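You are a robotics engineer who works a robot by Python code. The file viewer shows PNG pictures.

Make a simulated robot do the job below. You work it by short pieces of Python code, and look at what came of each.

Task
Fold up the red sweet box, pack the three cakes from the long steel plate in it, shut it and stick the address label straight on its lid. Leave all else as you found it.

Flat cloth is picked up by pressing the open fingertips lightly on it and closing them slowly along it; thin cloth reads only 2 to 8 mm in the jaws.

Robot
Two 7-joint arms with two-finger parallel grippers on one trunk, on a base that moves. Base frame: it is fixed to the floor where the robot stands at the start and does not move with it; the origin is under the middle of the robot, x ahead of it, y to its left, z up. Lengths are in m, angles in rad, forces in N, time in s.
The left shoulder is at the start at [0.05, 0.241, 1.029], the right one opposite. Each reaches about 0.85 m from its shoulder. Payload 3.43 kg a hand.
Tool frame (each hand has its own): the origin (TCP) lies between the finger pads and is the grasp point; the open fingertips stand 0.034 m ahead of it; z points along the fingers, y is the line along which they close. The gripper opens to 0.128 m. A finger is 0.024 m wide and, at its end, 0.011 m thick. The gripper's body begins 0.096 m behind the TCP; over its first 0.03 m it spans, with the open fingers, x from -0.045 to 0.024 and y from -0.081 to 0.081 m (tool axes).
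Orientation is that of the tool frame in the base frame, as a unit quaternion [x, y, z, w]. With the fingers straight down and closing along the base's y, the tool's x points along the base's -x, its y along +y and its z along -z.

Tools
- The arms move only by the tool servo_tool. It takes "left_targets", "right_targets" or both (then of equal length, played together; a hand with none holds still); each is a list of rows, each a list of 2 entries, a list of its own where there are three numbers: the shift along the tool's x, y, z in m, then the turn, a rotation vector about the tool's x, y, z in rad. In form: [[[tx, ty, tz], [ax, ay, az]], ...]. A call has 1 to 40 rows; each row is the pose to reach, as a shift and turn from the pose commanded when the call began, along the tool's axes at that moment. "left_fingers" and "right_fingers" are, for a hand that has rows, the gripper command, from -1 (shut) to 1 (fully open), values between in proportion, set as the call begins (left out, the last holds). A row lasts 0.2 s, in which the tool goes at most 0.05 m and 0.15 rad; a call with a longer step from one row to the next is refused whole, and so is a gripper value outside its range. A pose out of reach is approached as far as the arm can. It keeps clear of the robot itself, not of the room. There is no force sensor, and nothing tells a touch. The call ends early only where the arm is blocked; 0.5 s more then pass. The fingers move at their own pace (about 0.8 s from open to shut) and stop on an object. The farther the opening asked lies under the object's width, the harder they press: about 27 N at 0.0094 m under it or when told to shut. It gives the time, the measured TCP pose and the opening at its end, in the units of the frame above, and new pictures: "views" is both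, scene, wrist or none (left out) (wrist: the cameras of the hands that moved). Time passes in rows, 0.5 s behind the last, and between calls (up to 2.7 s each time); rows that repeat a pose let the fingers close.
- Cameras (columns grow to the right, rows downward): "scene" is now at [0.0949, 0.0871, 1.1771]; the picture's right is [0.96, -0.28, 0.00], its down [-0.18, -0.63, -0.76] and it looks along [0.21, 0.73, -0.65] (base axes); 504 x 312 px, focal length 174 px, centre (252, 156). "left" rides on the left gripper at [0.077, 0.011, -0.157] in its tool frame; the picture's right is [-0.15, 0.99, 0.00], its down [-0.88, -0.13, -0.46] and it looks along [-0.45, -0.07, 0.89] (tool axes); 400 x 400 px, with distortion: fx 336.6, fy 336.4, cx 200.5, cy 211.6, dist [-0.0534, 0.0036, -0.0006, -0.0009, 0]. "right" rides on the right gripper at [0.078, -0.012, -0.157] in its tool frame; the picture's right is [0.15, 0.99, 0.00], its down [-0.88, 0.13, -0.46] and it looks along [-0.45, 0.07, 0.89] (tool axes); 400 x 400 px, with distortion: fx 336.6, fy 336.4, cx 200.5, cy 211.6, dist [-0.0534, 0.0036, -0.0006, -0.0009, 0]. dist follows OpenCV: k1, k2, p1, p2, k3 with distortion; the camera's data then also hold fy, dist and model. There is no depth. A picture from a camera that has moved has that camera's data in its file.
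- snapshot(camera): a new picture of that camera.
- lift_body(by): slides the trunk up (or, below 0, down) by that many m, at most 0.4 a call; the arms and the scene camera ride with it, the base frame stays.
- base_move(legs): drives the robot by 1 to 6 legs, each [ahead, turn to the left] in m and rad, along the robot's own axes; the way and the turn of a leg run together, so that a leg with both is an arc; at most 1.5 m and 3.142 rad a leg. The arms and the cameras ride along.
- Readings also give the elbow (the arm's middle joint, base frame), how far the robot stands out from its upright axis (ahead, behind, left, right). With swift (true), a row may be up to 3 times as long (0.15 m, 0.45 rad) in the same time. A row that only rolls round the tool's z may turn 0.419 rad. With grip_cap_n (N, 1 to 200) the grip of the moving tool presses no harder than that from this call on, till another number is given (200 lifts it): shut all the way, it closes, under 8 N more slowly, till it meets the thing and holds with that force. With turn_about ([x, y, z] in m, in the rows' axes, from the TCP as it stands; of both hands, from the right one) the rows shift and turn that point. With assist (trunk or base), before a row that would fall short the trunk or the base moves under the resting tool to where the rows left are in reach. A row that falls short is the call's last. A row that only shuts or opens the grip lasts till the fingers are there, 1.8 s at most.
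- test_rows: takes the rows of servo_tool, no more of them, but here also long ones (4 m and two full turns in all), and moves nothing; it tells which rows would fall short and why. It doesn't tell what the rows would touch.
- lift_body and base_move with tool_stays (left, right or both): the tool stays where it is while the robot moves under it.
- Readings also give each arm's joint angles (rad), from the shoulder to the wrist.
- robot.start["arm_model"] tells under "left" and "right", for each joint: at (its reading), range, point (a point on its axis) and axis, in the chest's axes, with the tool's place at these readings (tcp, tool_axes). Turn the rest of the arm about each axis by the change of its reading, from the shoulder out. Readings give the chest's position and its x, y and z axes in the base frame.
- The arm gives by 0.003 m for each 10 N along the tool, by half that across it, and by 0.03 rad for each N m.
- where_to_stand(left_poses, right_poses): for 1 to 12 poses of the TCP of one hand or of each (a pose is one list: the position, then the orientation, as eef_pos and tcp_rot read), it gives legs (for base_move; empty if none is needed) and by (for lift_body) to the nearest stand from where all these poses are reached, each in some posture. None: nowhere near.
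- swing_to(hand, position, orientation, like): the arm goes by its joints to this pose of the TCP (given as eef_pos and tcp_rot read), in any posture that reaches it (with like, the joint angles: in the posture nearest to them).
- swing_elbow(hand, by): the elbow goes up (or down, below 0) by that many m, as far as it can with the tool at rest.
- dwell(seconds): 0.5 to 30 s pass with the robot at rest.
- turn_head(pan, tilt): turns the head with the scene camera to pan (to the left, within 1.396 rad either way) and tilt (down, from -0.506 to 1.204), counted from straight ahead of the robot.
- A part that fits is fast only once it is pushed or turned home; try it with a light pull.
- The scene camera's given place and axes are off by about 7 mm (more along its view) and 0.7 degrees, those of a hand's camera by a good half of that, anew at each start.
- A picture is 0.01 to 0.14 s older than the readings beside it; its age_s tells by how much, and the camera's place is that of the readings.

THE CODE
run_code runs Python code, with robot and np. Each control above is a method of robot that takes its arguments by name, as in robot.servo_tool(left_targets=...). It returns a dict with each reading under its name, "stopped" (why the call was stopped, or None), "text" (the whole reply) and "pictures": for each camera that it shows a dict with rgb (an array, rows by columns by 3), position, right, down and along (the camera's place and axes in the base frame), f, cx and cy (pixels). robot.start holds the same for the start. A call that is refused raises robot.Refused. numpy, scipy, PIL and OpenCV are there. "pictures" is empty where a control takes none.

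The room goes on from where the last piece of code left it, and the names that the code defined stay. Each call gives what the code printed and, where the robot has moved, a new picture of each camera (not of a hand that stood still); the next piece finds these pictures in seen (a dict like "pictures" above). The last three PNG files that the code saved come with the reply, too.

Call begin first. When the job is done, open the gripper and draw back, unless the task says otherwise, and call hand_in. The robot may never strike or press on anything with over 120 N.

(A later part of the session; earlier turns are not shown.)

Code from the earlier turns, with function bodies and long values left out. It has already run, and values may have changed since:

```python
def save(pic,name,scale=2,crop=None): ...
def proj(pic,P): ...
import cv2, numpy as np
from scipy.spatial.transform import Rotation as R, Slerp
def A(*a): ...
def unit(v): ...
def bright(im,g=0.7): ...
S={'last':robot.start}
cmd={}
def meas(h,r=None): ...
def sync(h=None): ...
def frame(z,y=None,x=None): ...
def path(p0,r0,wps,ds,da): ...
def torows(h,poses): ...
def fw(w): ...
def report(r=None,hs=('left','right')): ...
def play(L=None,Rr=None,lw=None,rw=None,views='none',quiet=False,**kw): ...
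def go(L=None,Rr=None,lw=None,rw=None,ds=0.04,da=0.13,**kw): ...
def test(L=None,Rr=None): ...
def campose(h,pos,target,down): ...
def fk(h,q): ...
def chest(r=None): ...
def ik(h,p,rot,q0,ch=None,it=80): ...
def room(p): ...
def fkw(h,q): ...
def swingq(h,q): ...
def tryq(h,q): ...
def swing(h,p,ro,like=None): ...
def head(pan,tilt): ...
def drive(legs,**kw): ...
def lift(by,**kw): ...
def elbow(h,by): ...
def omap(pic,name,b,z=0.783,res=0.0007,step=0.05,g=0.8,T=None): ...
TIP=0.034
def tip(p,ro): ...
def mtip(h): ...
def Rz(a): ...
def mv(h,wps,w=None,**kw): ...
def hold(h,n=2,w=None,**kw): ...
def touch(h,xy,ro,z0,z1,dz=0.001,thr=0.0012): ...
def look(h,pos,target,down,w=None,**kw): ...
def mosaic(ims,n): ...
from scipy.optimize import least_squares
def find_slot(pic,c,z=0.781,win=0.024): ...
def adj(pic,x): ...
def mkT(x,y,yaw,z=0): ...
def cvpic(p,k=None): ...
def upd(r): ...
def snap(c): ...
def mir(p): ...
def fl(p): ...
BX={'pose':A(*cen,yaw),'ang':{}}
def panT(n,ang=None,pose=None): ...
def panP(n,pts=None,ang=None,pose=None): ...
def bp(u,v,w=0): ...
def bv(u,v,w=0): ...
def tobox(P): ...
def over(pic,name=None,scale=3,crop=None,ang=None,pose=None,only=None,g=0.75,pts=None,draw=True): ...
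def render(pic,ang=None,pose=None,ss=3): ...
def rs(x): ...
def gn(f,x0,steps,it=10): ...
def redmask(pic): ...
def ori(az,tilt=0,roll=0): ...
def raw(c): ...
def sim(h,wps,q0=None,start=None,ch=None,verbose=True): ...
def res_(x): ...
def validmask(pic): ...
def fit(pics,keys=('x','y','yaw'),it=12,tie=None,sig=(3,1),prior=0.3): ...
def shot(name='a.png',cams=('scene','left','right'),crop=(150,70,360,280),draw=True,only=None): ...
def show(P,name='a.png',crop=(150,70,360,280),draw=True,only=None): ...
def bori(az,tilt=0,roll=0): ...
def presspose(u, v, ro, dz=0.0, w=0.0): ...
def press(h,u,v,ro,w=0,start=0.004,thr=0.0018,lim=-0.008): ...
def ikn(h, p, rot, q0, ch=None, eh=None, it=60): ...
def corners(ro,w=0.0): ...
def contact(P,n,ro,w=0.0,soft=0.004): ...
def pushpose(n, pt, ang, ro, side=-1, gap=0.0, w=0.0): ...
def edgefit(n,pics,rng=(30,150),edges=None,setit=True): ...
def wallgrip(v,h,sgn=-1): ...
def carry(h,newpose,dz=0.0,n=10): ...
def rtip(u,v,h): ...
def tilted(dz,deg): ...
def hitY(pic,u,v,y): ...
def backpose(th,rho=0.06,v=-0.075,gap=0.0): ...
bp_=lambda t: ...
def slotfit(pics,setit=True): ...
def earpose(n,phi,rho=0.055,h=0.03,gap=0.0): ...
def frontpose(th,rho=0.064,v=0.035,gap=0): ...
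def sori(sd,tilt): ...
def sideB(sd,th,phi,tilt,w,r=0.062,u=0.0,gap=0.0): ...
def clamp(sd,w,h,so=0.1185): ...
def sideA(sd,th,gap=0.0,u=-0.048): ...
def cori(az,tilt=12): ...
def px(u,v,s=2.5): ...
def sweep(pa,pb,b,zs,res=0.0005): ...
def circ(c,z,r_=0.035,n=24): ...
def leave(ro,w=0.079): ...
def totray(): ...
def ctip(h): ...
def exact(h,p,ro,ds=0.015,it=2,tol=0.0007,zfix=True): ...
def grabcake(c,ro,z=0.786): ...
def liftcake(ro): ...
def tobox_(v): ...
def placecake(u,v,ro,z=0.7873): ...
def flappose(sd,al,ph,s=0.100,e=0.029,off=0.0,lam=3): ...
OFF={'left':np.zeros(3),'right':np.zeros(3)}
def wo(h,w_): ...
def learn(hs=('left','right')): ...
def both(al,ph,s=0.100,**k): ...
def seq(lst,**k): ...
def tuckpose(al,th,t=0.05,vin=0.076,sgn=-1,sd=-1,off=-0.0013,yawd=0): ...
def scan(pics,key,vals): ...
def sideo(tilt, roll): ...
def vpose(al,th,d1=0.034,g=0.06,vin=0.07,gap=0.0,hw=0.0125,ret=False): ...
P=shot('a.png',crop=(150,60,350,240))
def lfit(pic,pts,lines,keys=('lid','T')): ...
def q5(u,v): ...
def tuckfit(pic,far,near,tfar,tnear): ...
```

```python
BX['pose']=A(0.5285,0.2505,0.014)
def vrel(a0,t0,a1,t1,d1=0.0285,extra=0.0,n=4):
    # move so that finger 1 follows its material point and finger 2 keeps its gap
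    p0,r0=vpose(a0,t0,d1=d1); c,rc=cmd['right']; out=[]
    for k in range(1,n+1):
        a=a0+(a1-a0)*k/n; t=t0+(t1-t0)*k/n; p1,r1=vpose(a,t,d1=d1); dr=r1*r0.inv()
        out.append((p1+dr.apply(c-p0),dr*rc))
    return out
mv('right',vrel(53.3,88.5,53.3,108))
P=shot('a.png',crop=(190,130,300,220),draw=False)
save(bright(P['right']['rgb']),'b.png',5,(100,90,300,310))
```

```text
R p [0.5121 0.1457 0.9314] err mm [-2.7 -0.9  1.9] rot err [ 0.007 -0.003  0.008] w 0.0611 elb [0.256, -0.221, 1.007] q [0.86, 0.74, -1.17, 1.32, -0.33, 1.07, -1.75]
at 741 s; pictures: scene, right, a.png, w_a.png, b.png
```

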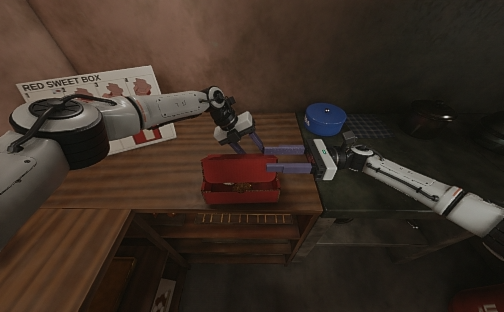

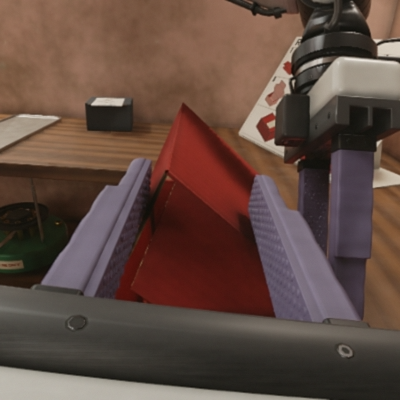

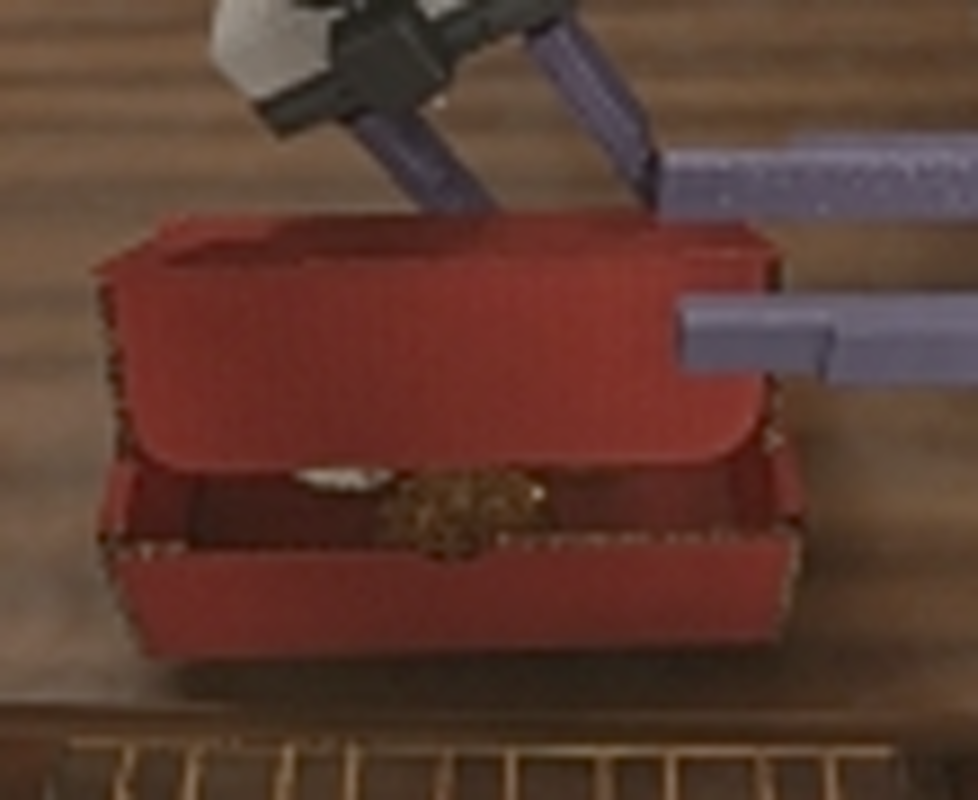

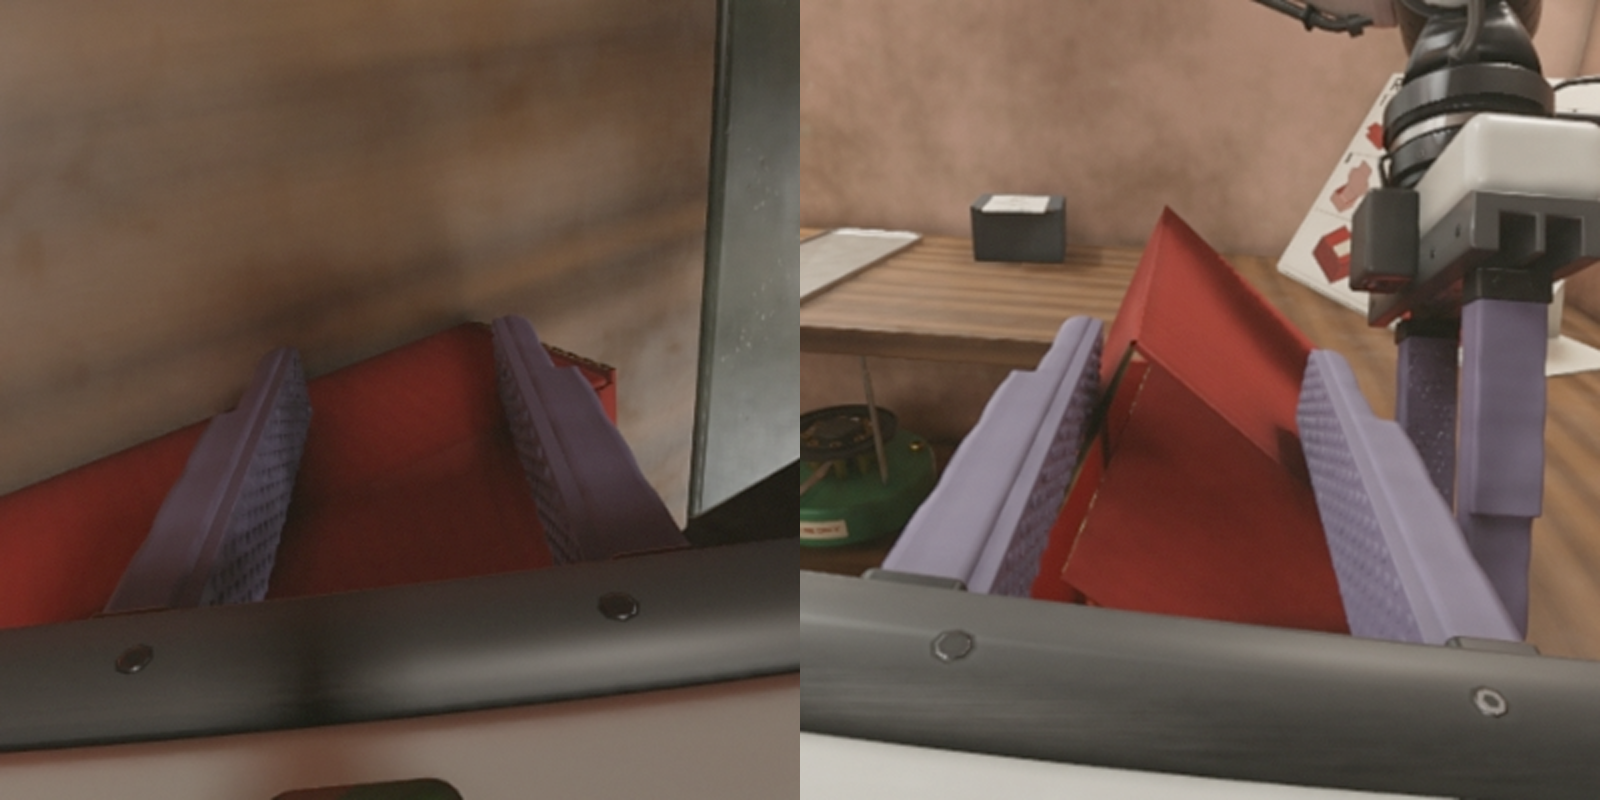

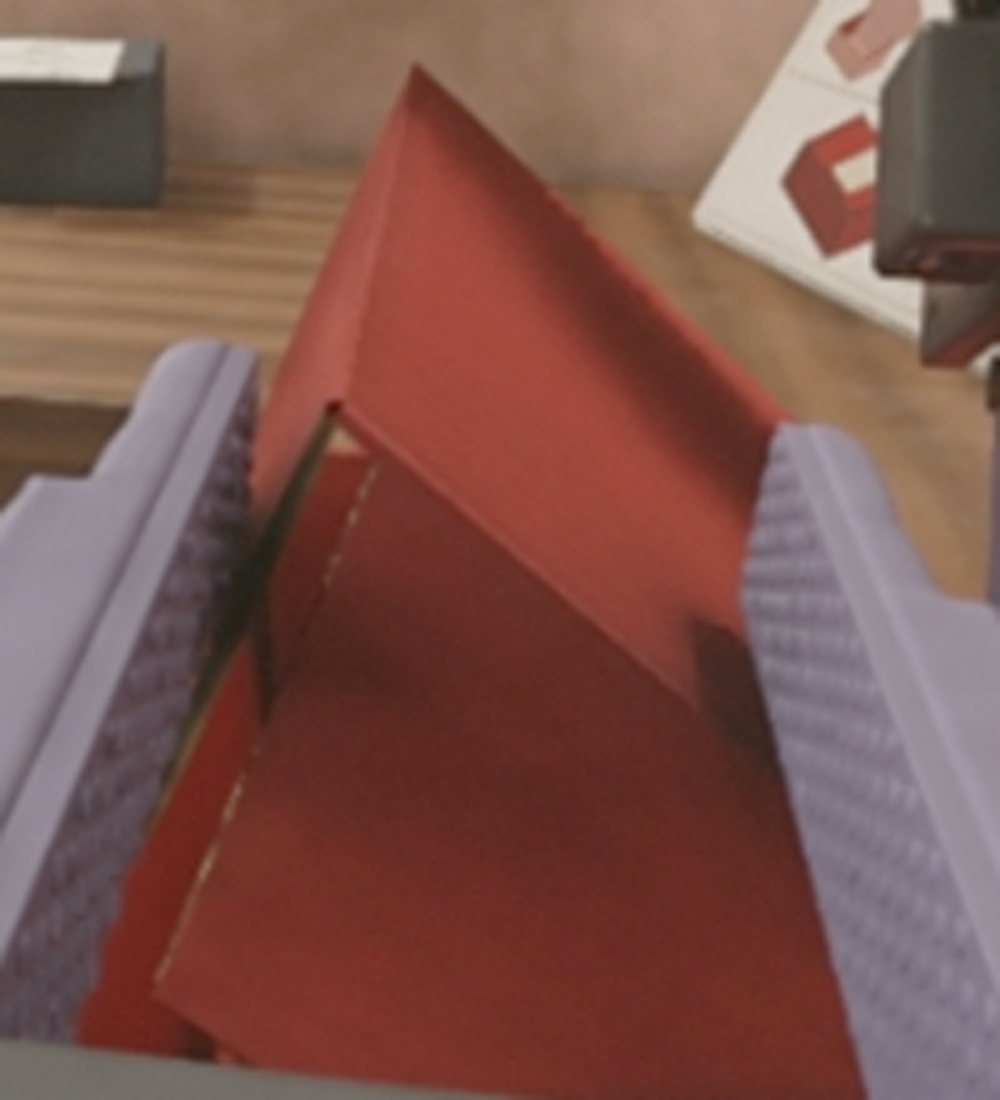

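```python
BX['ang']['T']=107
tuckfit(P['right'],(416,62),(337,402),(262,405),(200,725))
a0,t0=BX['ang']['lid'],BX['ang']['T']
if t0>102:
    mv('right',vrel(a0,t0,62,t0)); BX['ang']['lid']=62
P=shot('a.png',crop=(190,130,300,220),draw=False)
save(bright(P['right']['rgb']),'b.png',5,(100,90,300,310))
```

```text
{'lid': np.float64(53.4), 'T': np.float64(108.6)} [ 0.9 -0.1 -3.9 -3.7  3.1 -3. ]
tip [-0.0635 -0.      0.1016]
f1 along 0.0302 gap -0.0002
f2 along -0.0577 gap 0.0015
R p [0.504  0.1462 0.9173] err mm [-1.3 -0.2  2.3] rot err [0.004 0.    0.012] w 0.061 elb [0.252, -0.221, 1.001] q [0.83, 0.74, -1.17, 1.31, -0.34, 1.08, -1.93]
at 742 s; pictures: scene, right, a.png, w_a.png, b.png
```

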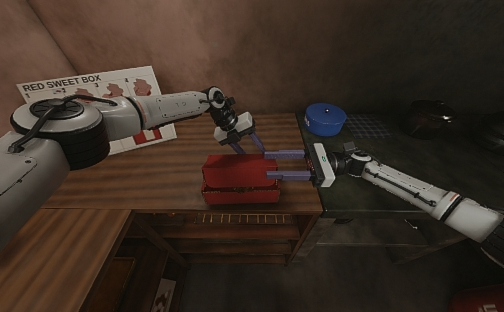

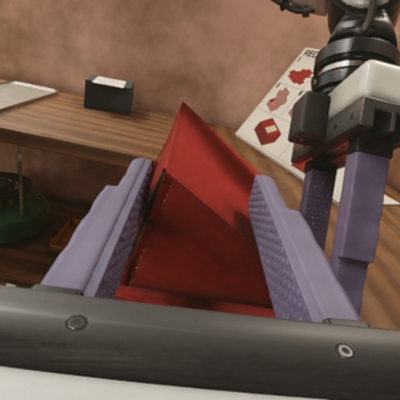

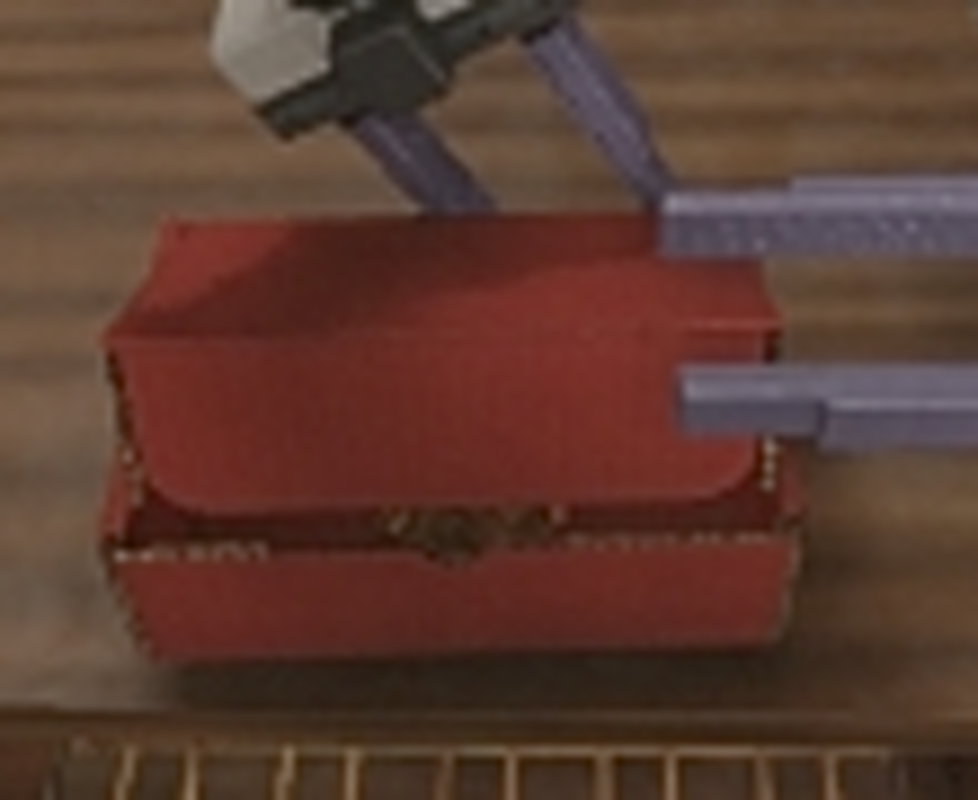

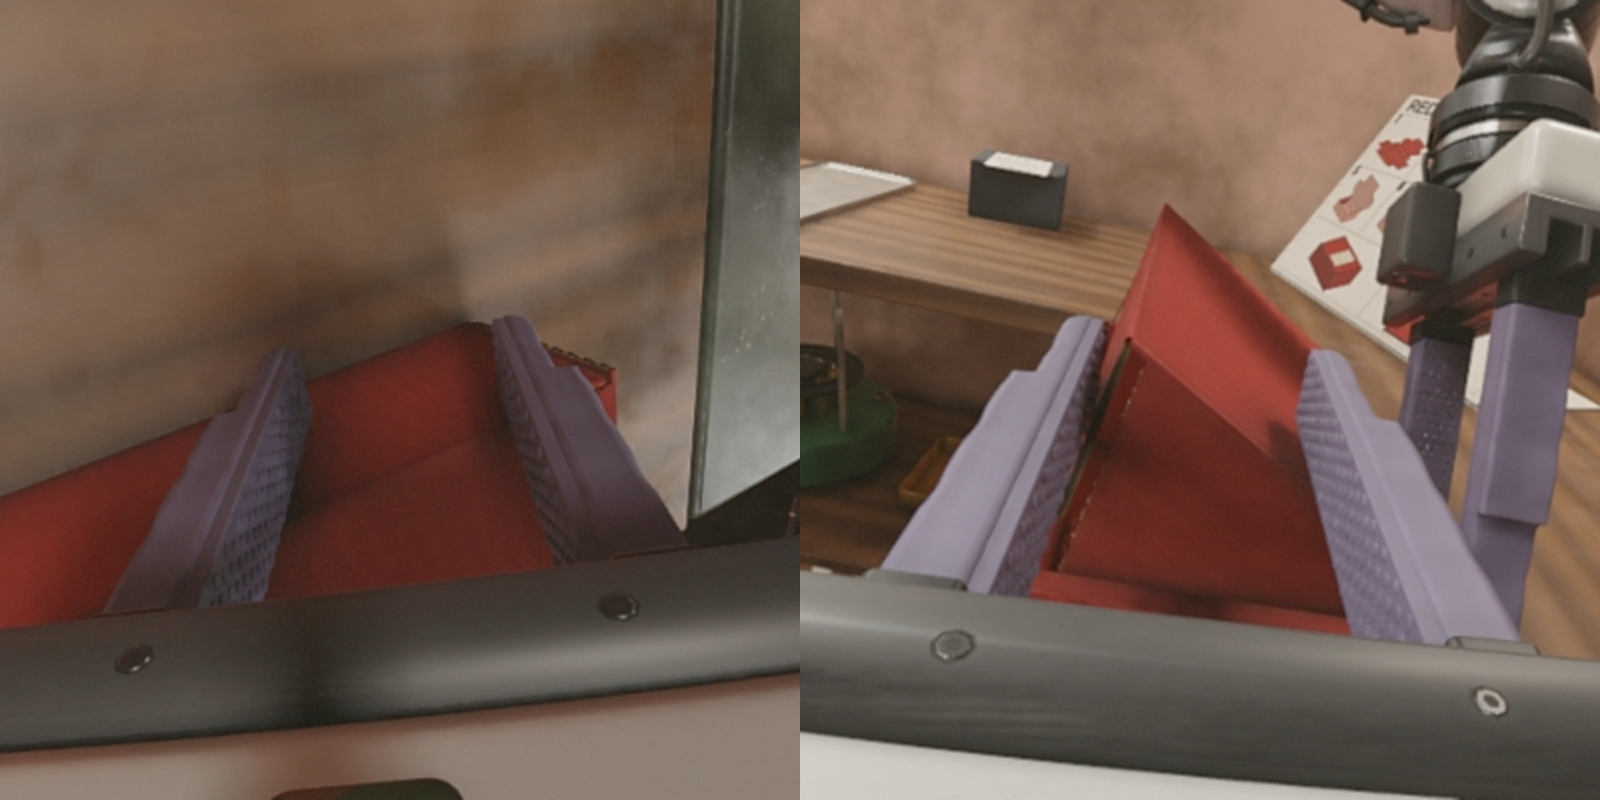

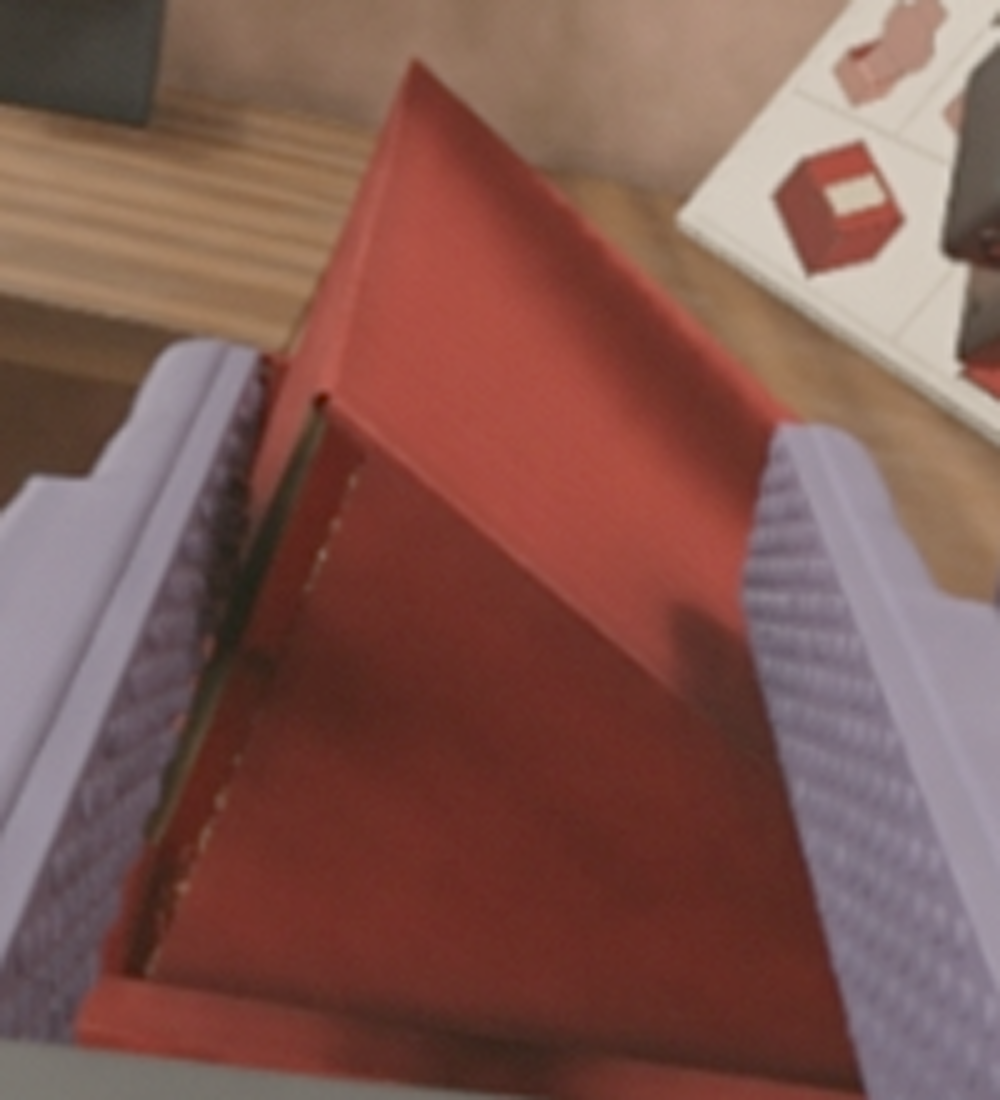

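```python
mv('right',vrel(62,t0,67,t0-2,d1=0.03,n=3),quiet=True)
mv('right',vrel(67,t0-2,73,t0-9,d1=0.03,n=3)); BX['ang'].update(lid=73,T=101)
P=shot('a.png',crop=(190,130,300,220),draw=False)
```

```text
R p [0.4912 0.1462 0.8985] err mm [-0.4 -0.1  2.5] rot err [ 0.004 -0.002 -0.   ] w 0.0611 elb [0.24, -0.221, 0.986] q [0.74, 0.74, -1.11, 1.33, -0.38, 1.07, -2.16]
at 744 s; pictures: scene, right, a.png, w_a.png
```

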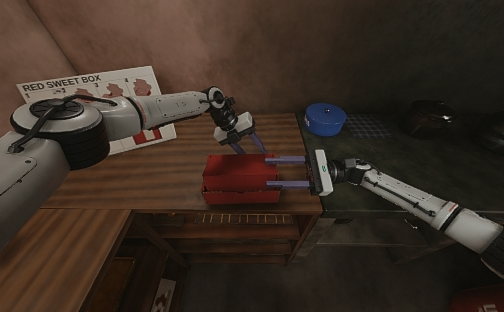

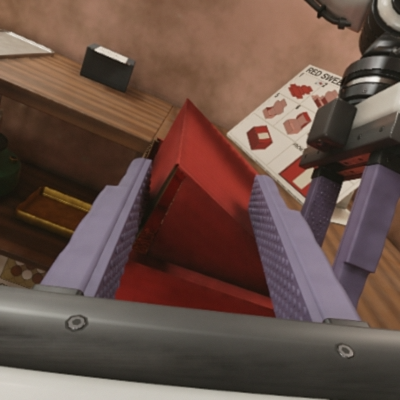

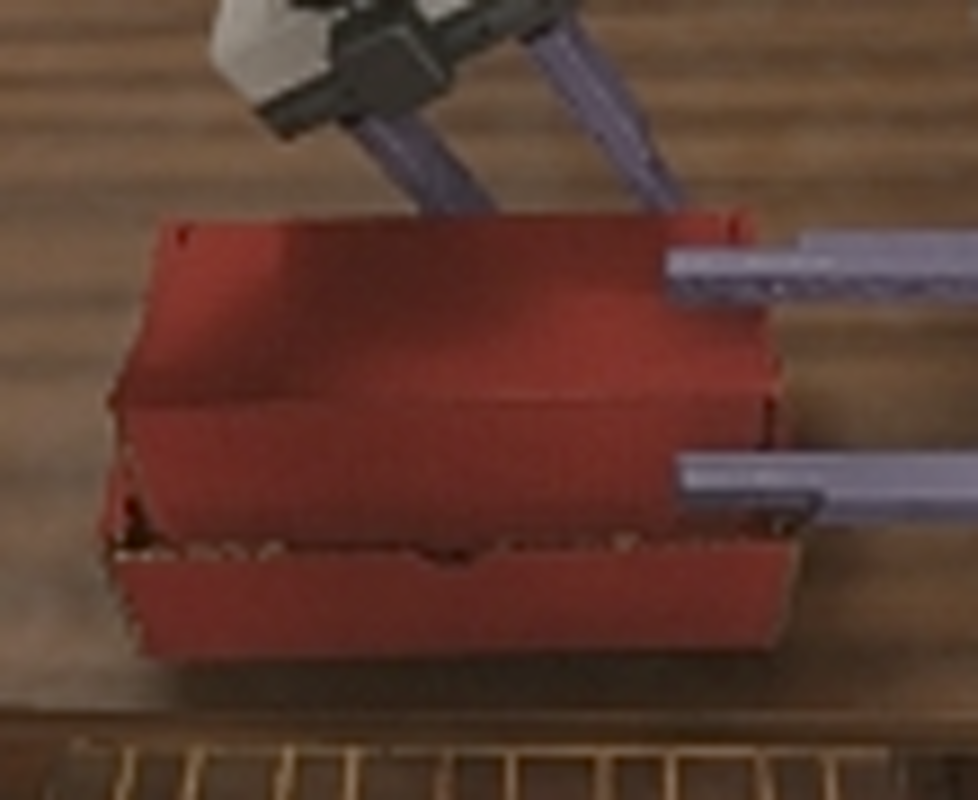

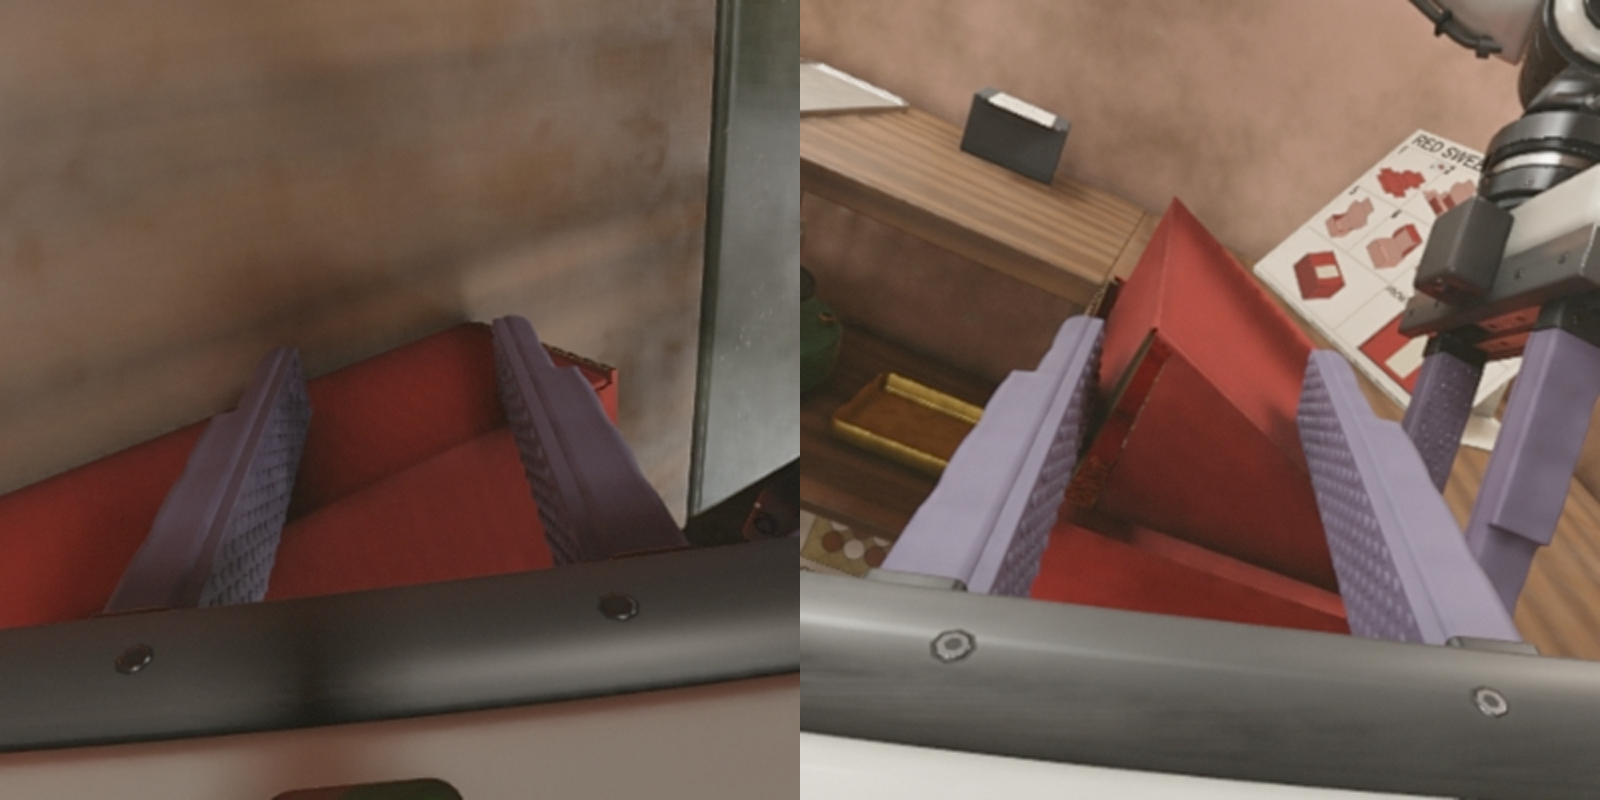

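```python
def rotabout(pose,c,axis,deg):
    r_=R.from_rotvec(np.radians(deg)*unit(axis)); return (c+r_.apply(pose[0]-c),r_*pose[1])
c_,rc=cmd['right']; yy=rc.apply([0,1,0]); yy=yy if yy[0]>0 else -yy
P2=ctip('right')+yy*0.03-rc.apply([0.0125,0,0]); print(tobox(P2),yy)
ax=bv(0,1,0)
wps=[]
for k,dg in enumerate((6,12,18,24,31,38)):
    p_,r_=rotabout(cmd['right'],P2,ax,dg); wps.append((p_+bv(-0.001*(k+1),0,0.0003*(k+1)+(0.001 if dg>35 else 0)),r_))
print([ (w_[1].apply([1,0,0])).round(2) for w_ in wps[-1:]])
mv('right',wps)
P=shot('a.png',crop=(190,130,300,220),draw=False)
```

```text
[-0.0058 -0.07    0.1103] [0.964  0.0035 0.2658]
[array([0.38, 0.  , 0.92])]
R p [0.4955 0.1437 0.9183] err mm [ 0.5 -2.5  0.3] rot err [ 0.002 -0.001  0.003] w 0.06 elb [0.251, -0.233, 1.017] q [0.88, 0.79, -1.27, 1.38, -0.25, 1.02, -1.52]
at 745 s; pictures: scene, right, a.png, w_a.png
```

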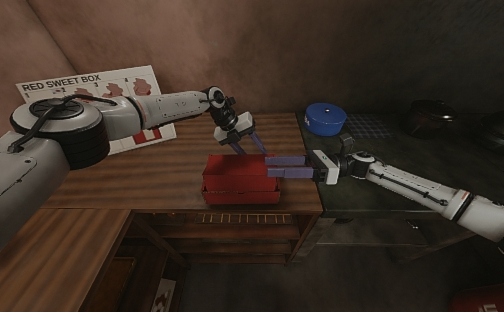

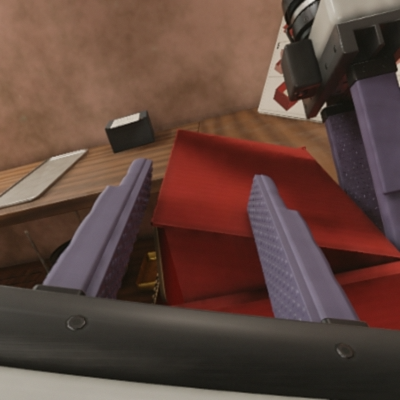

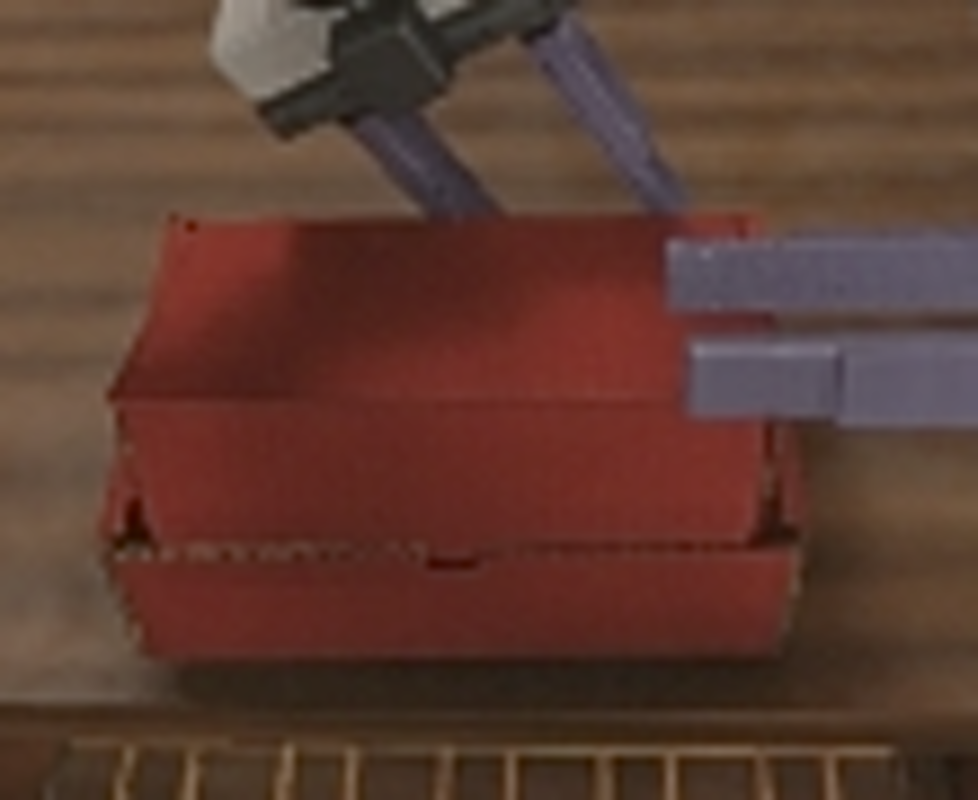

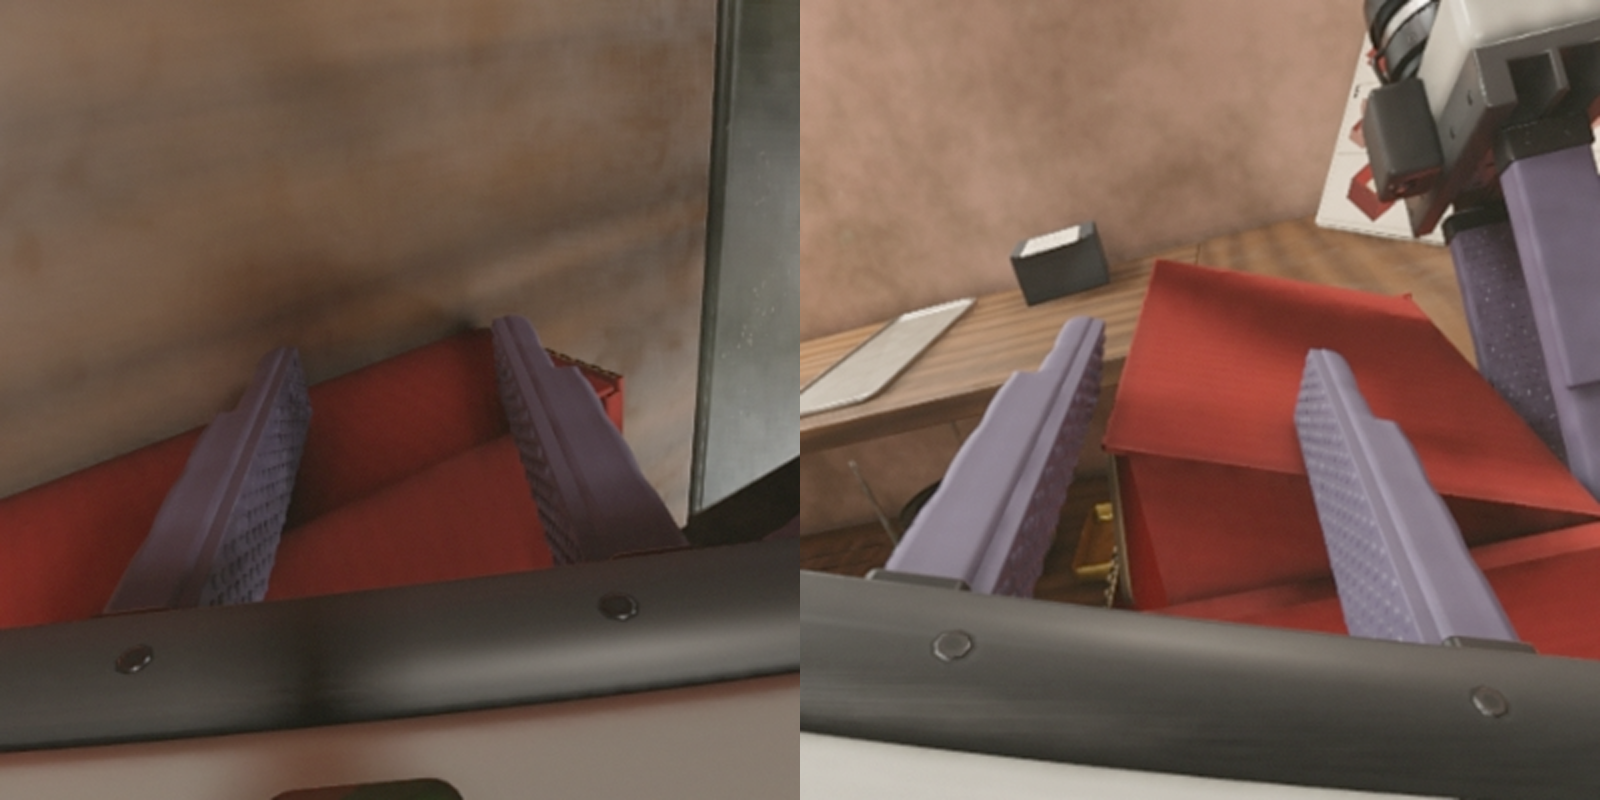

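```python
Hh=panP('lid',[(0.151,0,0)])[0]
base_=cmd['right']; tp=ctip('right')
wps=[]
for k,dg in enumerate((3,6,9,12,15,17)):
    w_=rotabout(base_,Hh,ax,-dg); t_=w_[0]+w_[1].apply([0,0,TIP])-w_[1].apply([0.0125,0,0])
    wps.append(rotabout(w_,t_,w_[1].apply([0,1,0])*np.sign(w_[1].apply([0,1,0])[0]),-2.0*(k+1)))
print(wps[-1][1].apply([0,0,1]).round(2))
mv('right',wps)
c_,rc=meas('right'); yy=rc.apply([0,1,0]); yy=yy if yy[0]>0 else -yy
print('f2',tobox(mtip('right')+yy*0.036-rc.apply([0.012,0,0])).round(4))
P=shot('a.png',crop=(190,130,300,220),draw=False)
```

```text
[-0.02  0.98 -0.21]
R p [0.4857 0.149  0.8917] err mm [ 2.4 -0.4  2. ] rot err [ 0.004 -0.003 -0.001] w 0.06 elb [0.25, -0.238, 1.026] q [0.92, 0.82, -1.31, 1.47, -0.47, 0.93, -1.65]
f2 [-0.0098 -0.0704  0.0879]
at 747 s; pictures: scene, right, a.png, w_a.png
```

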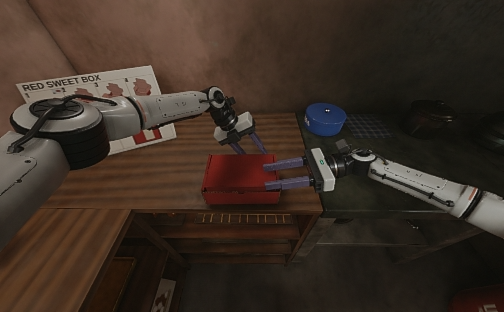

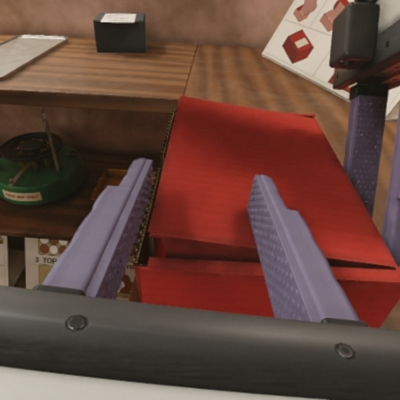

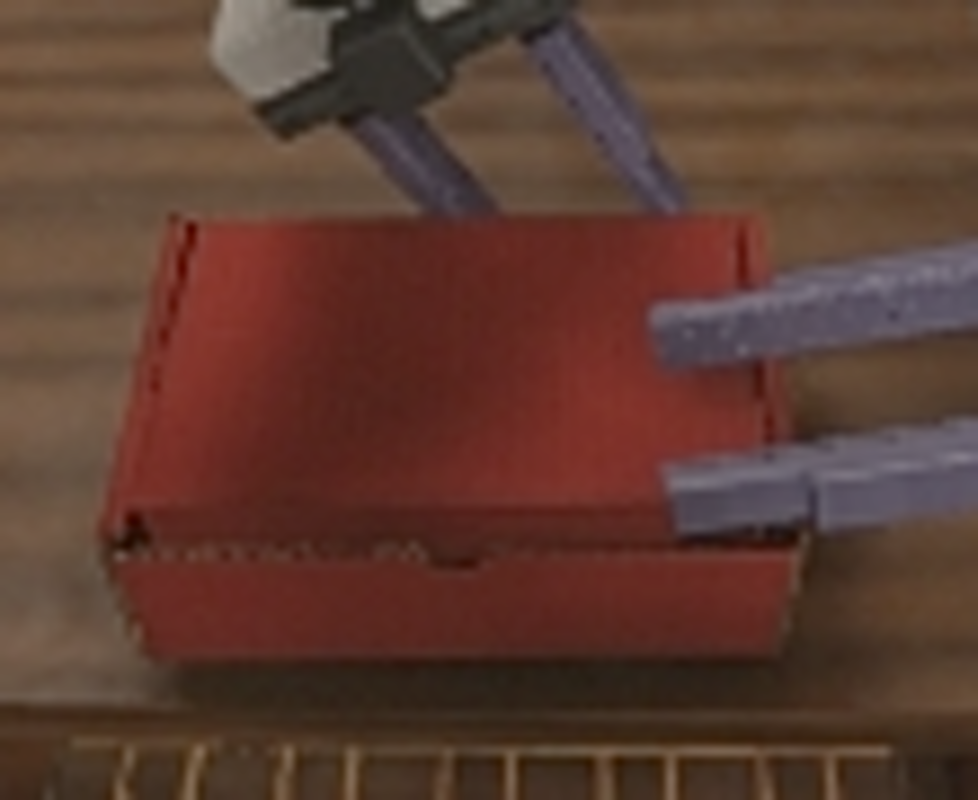

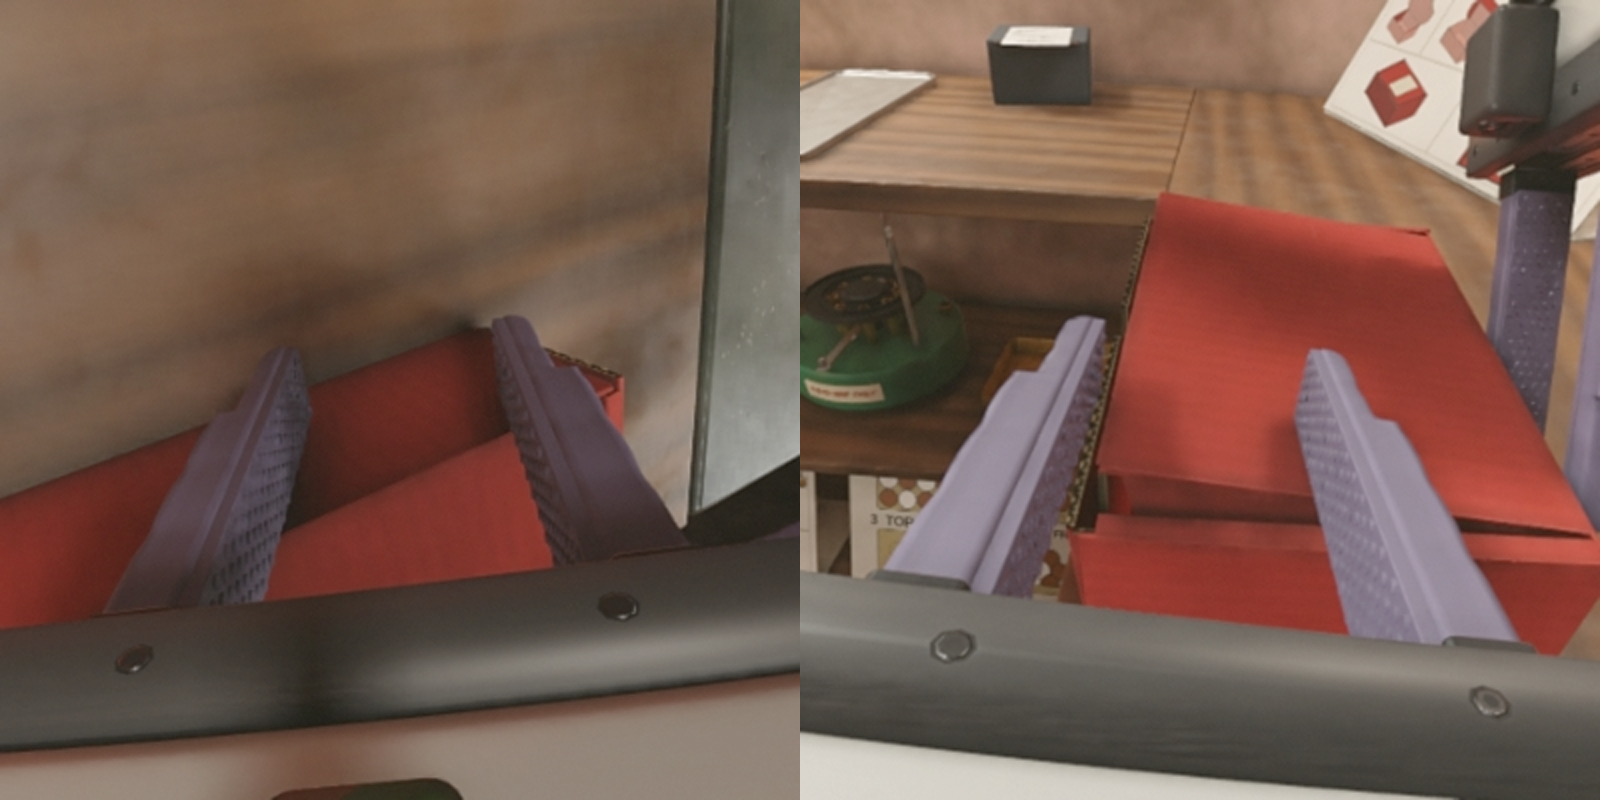

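```python
def f2():
    c_,rc=meas('right'); yy=rc.apply([0,1,0]); yy=yy if yy[0]>0 else -yy
    return tobox(mtip('right')+yy*0.036-rc.apply([0.012,0,0]))
for dz in (0.004,0.003,0.002,0.002):
    mv('right',(cmd['right'][0]+A(0,0,-dz),cmd['right'][1]),quiet=True); e=meas('right')[0]-cmd['right'][0]
    print(f2().round(4),(e*1000).round(1))
    if e[2]>0.006: break
P=shot('a.png',crop=(190,130,300,220),draw=False)
```

```text
[-0.0101 -0.069   0.0838] [2.3 0.7 1.8]
[-0.0106 -0.0705  0.0814] [ 1.8 -0.6  2.6]
[-0.0108 -0.0719  0.0793] [ 1.6 -2.   2.5]
[-0.0105 -0.0709  0.0768] [ 1.9 -1.   2. ]
at 749 s; pictures: scene, right, a.png, w_a.png
```

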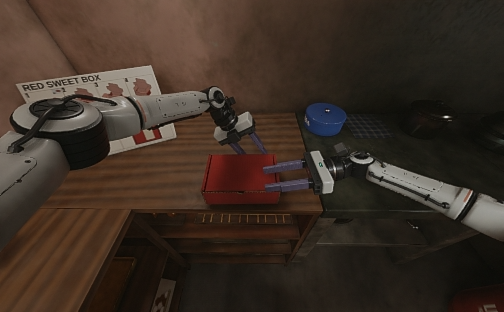

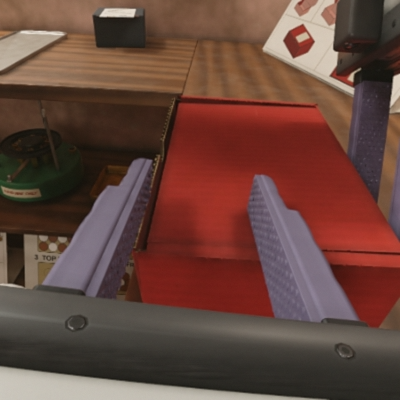

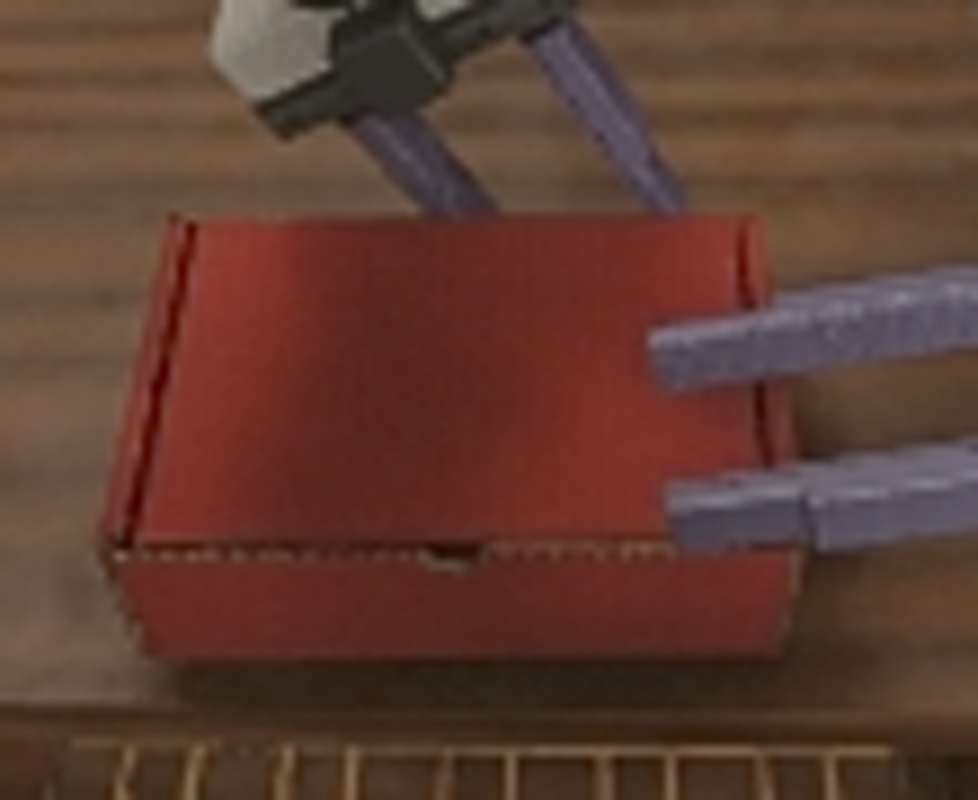

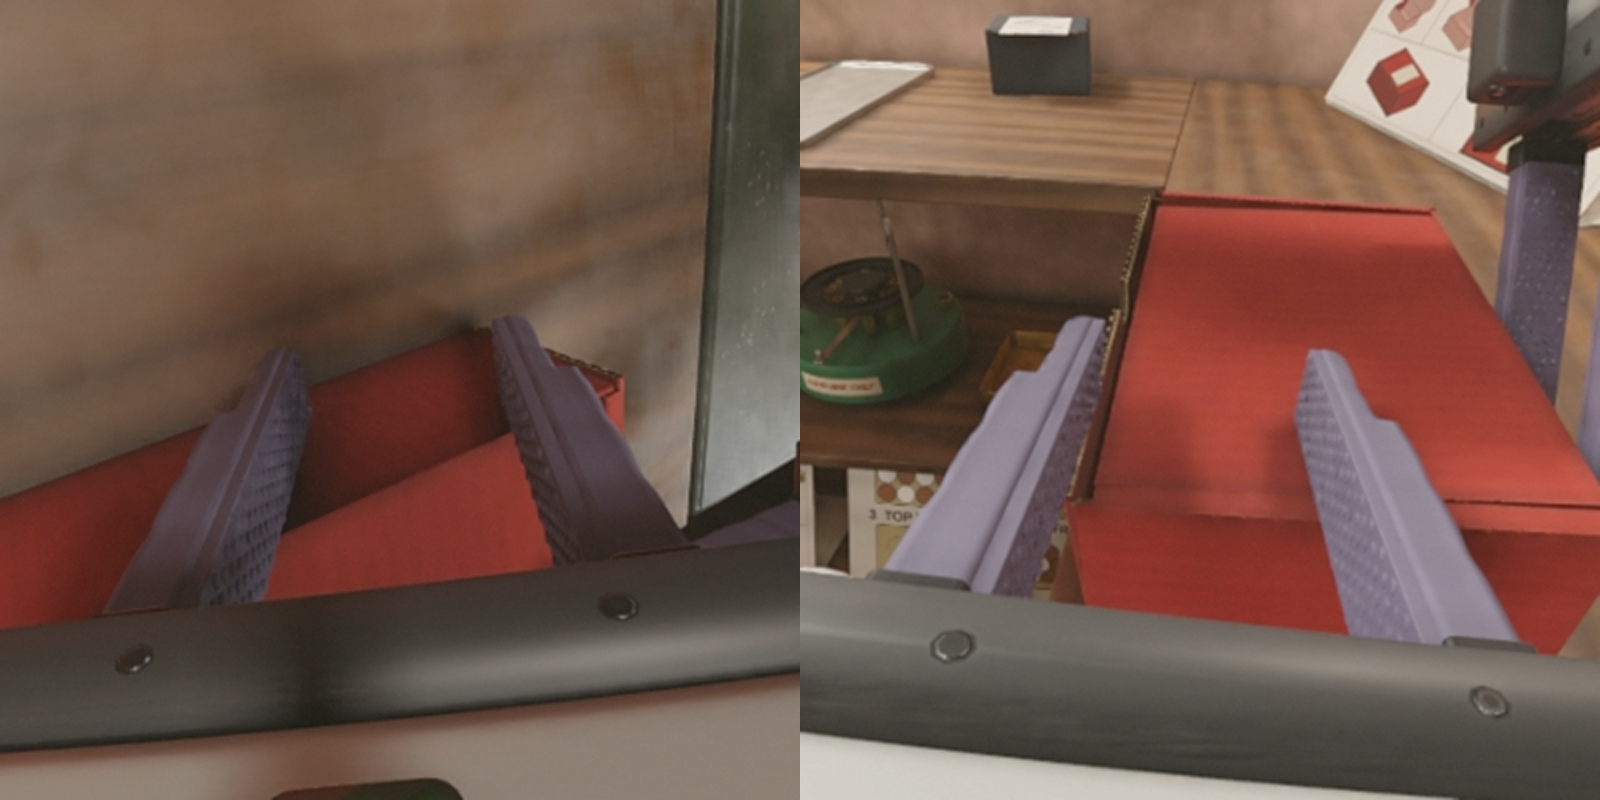

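```python
c_,rc=cmd['right']
mv('right',(c_+A(0,0,0.012),rc),ds=0.003,quiet=True); mv('right',(c_+A(0,-0.03,0.035),rc),ds=0.02)
r=upd(robot.dwell(seconds=3))
P=shot('a.png',crop=(190,130,300,220),draw=False)
```

```text
R p [0.4839 0.1184 0.9144] err mm [ 0.7 -1.   0.7] rot err [ 0.     0.003 -0.   ] w 0.06 elb [0.239, -0.254, 1.042] q [0.94, 0.9, -1.28, 1.5, -0.46, 0.98, -1.62]
at 754 s; pictures: scene, right, a.png, w_a.png
```

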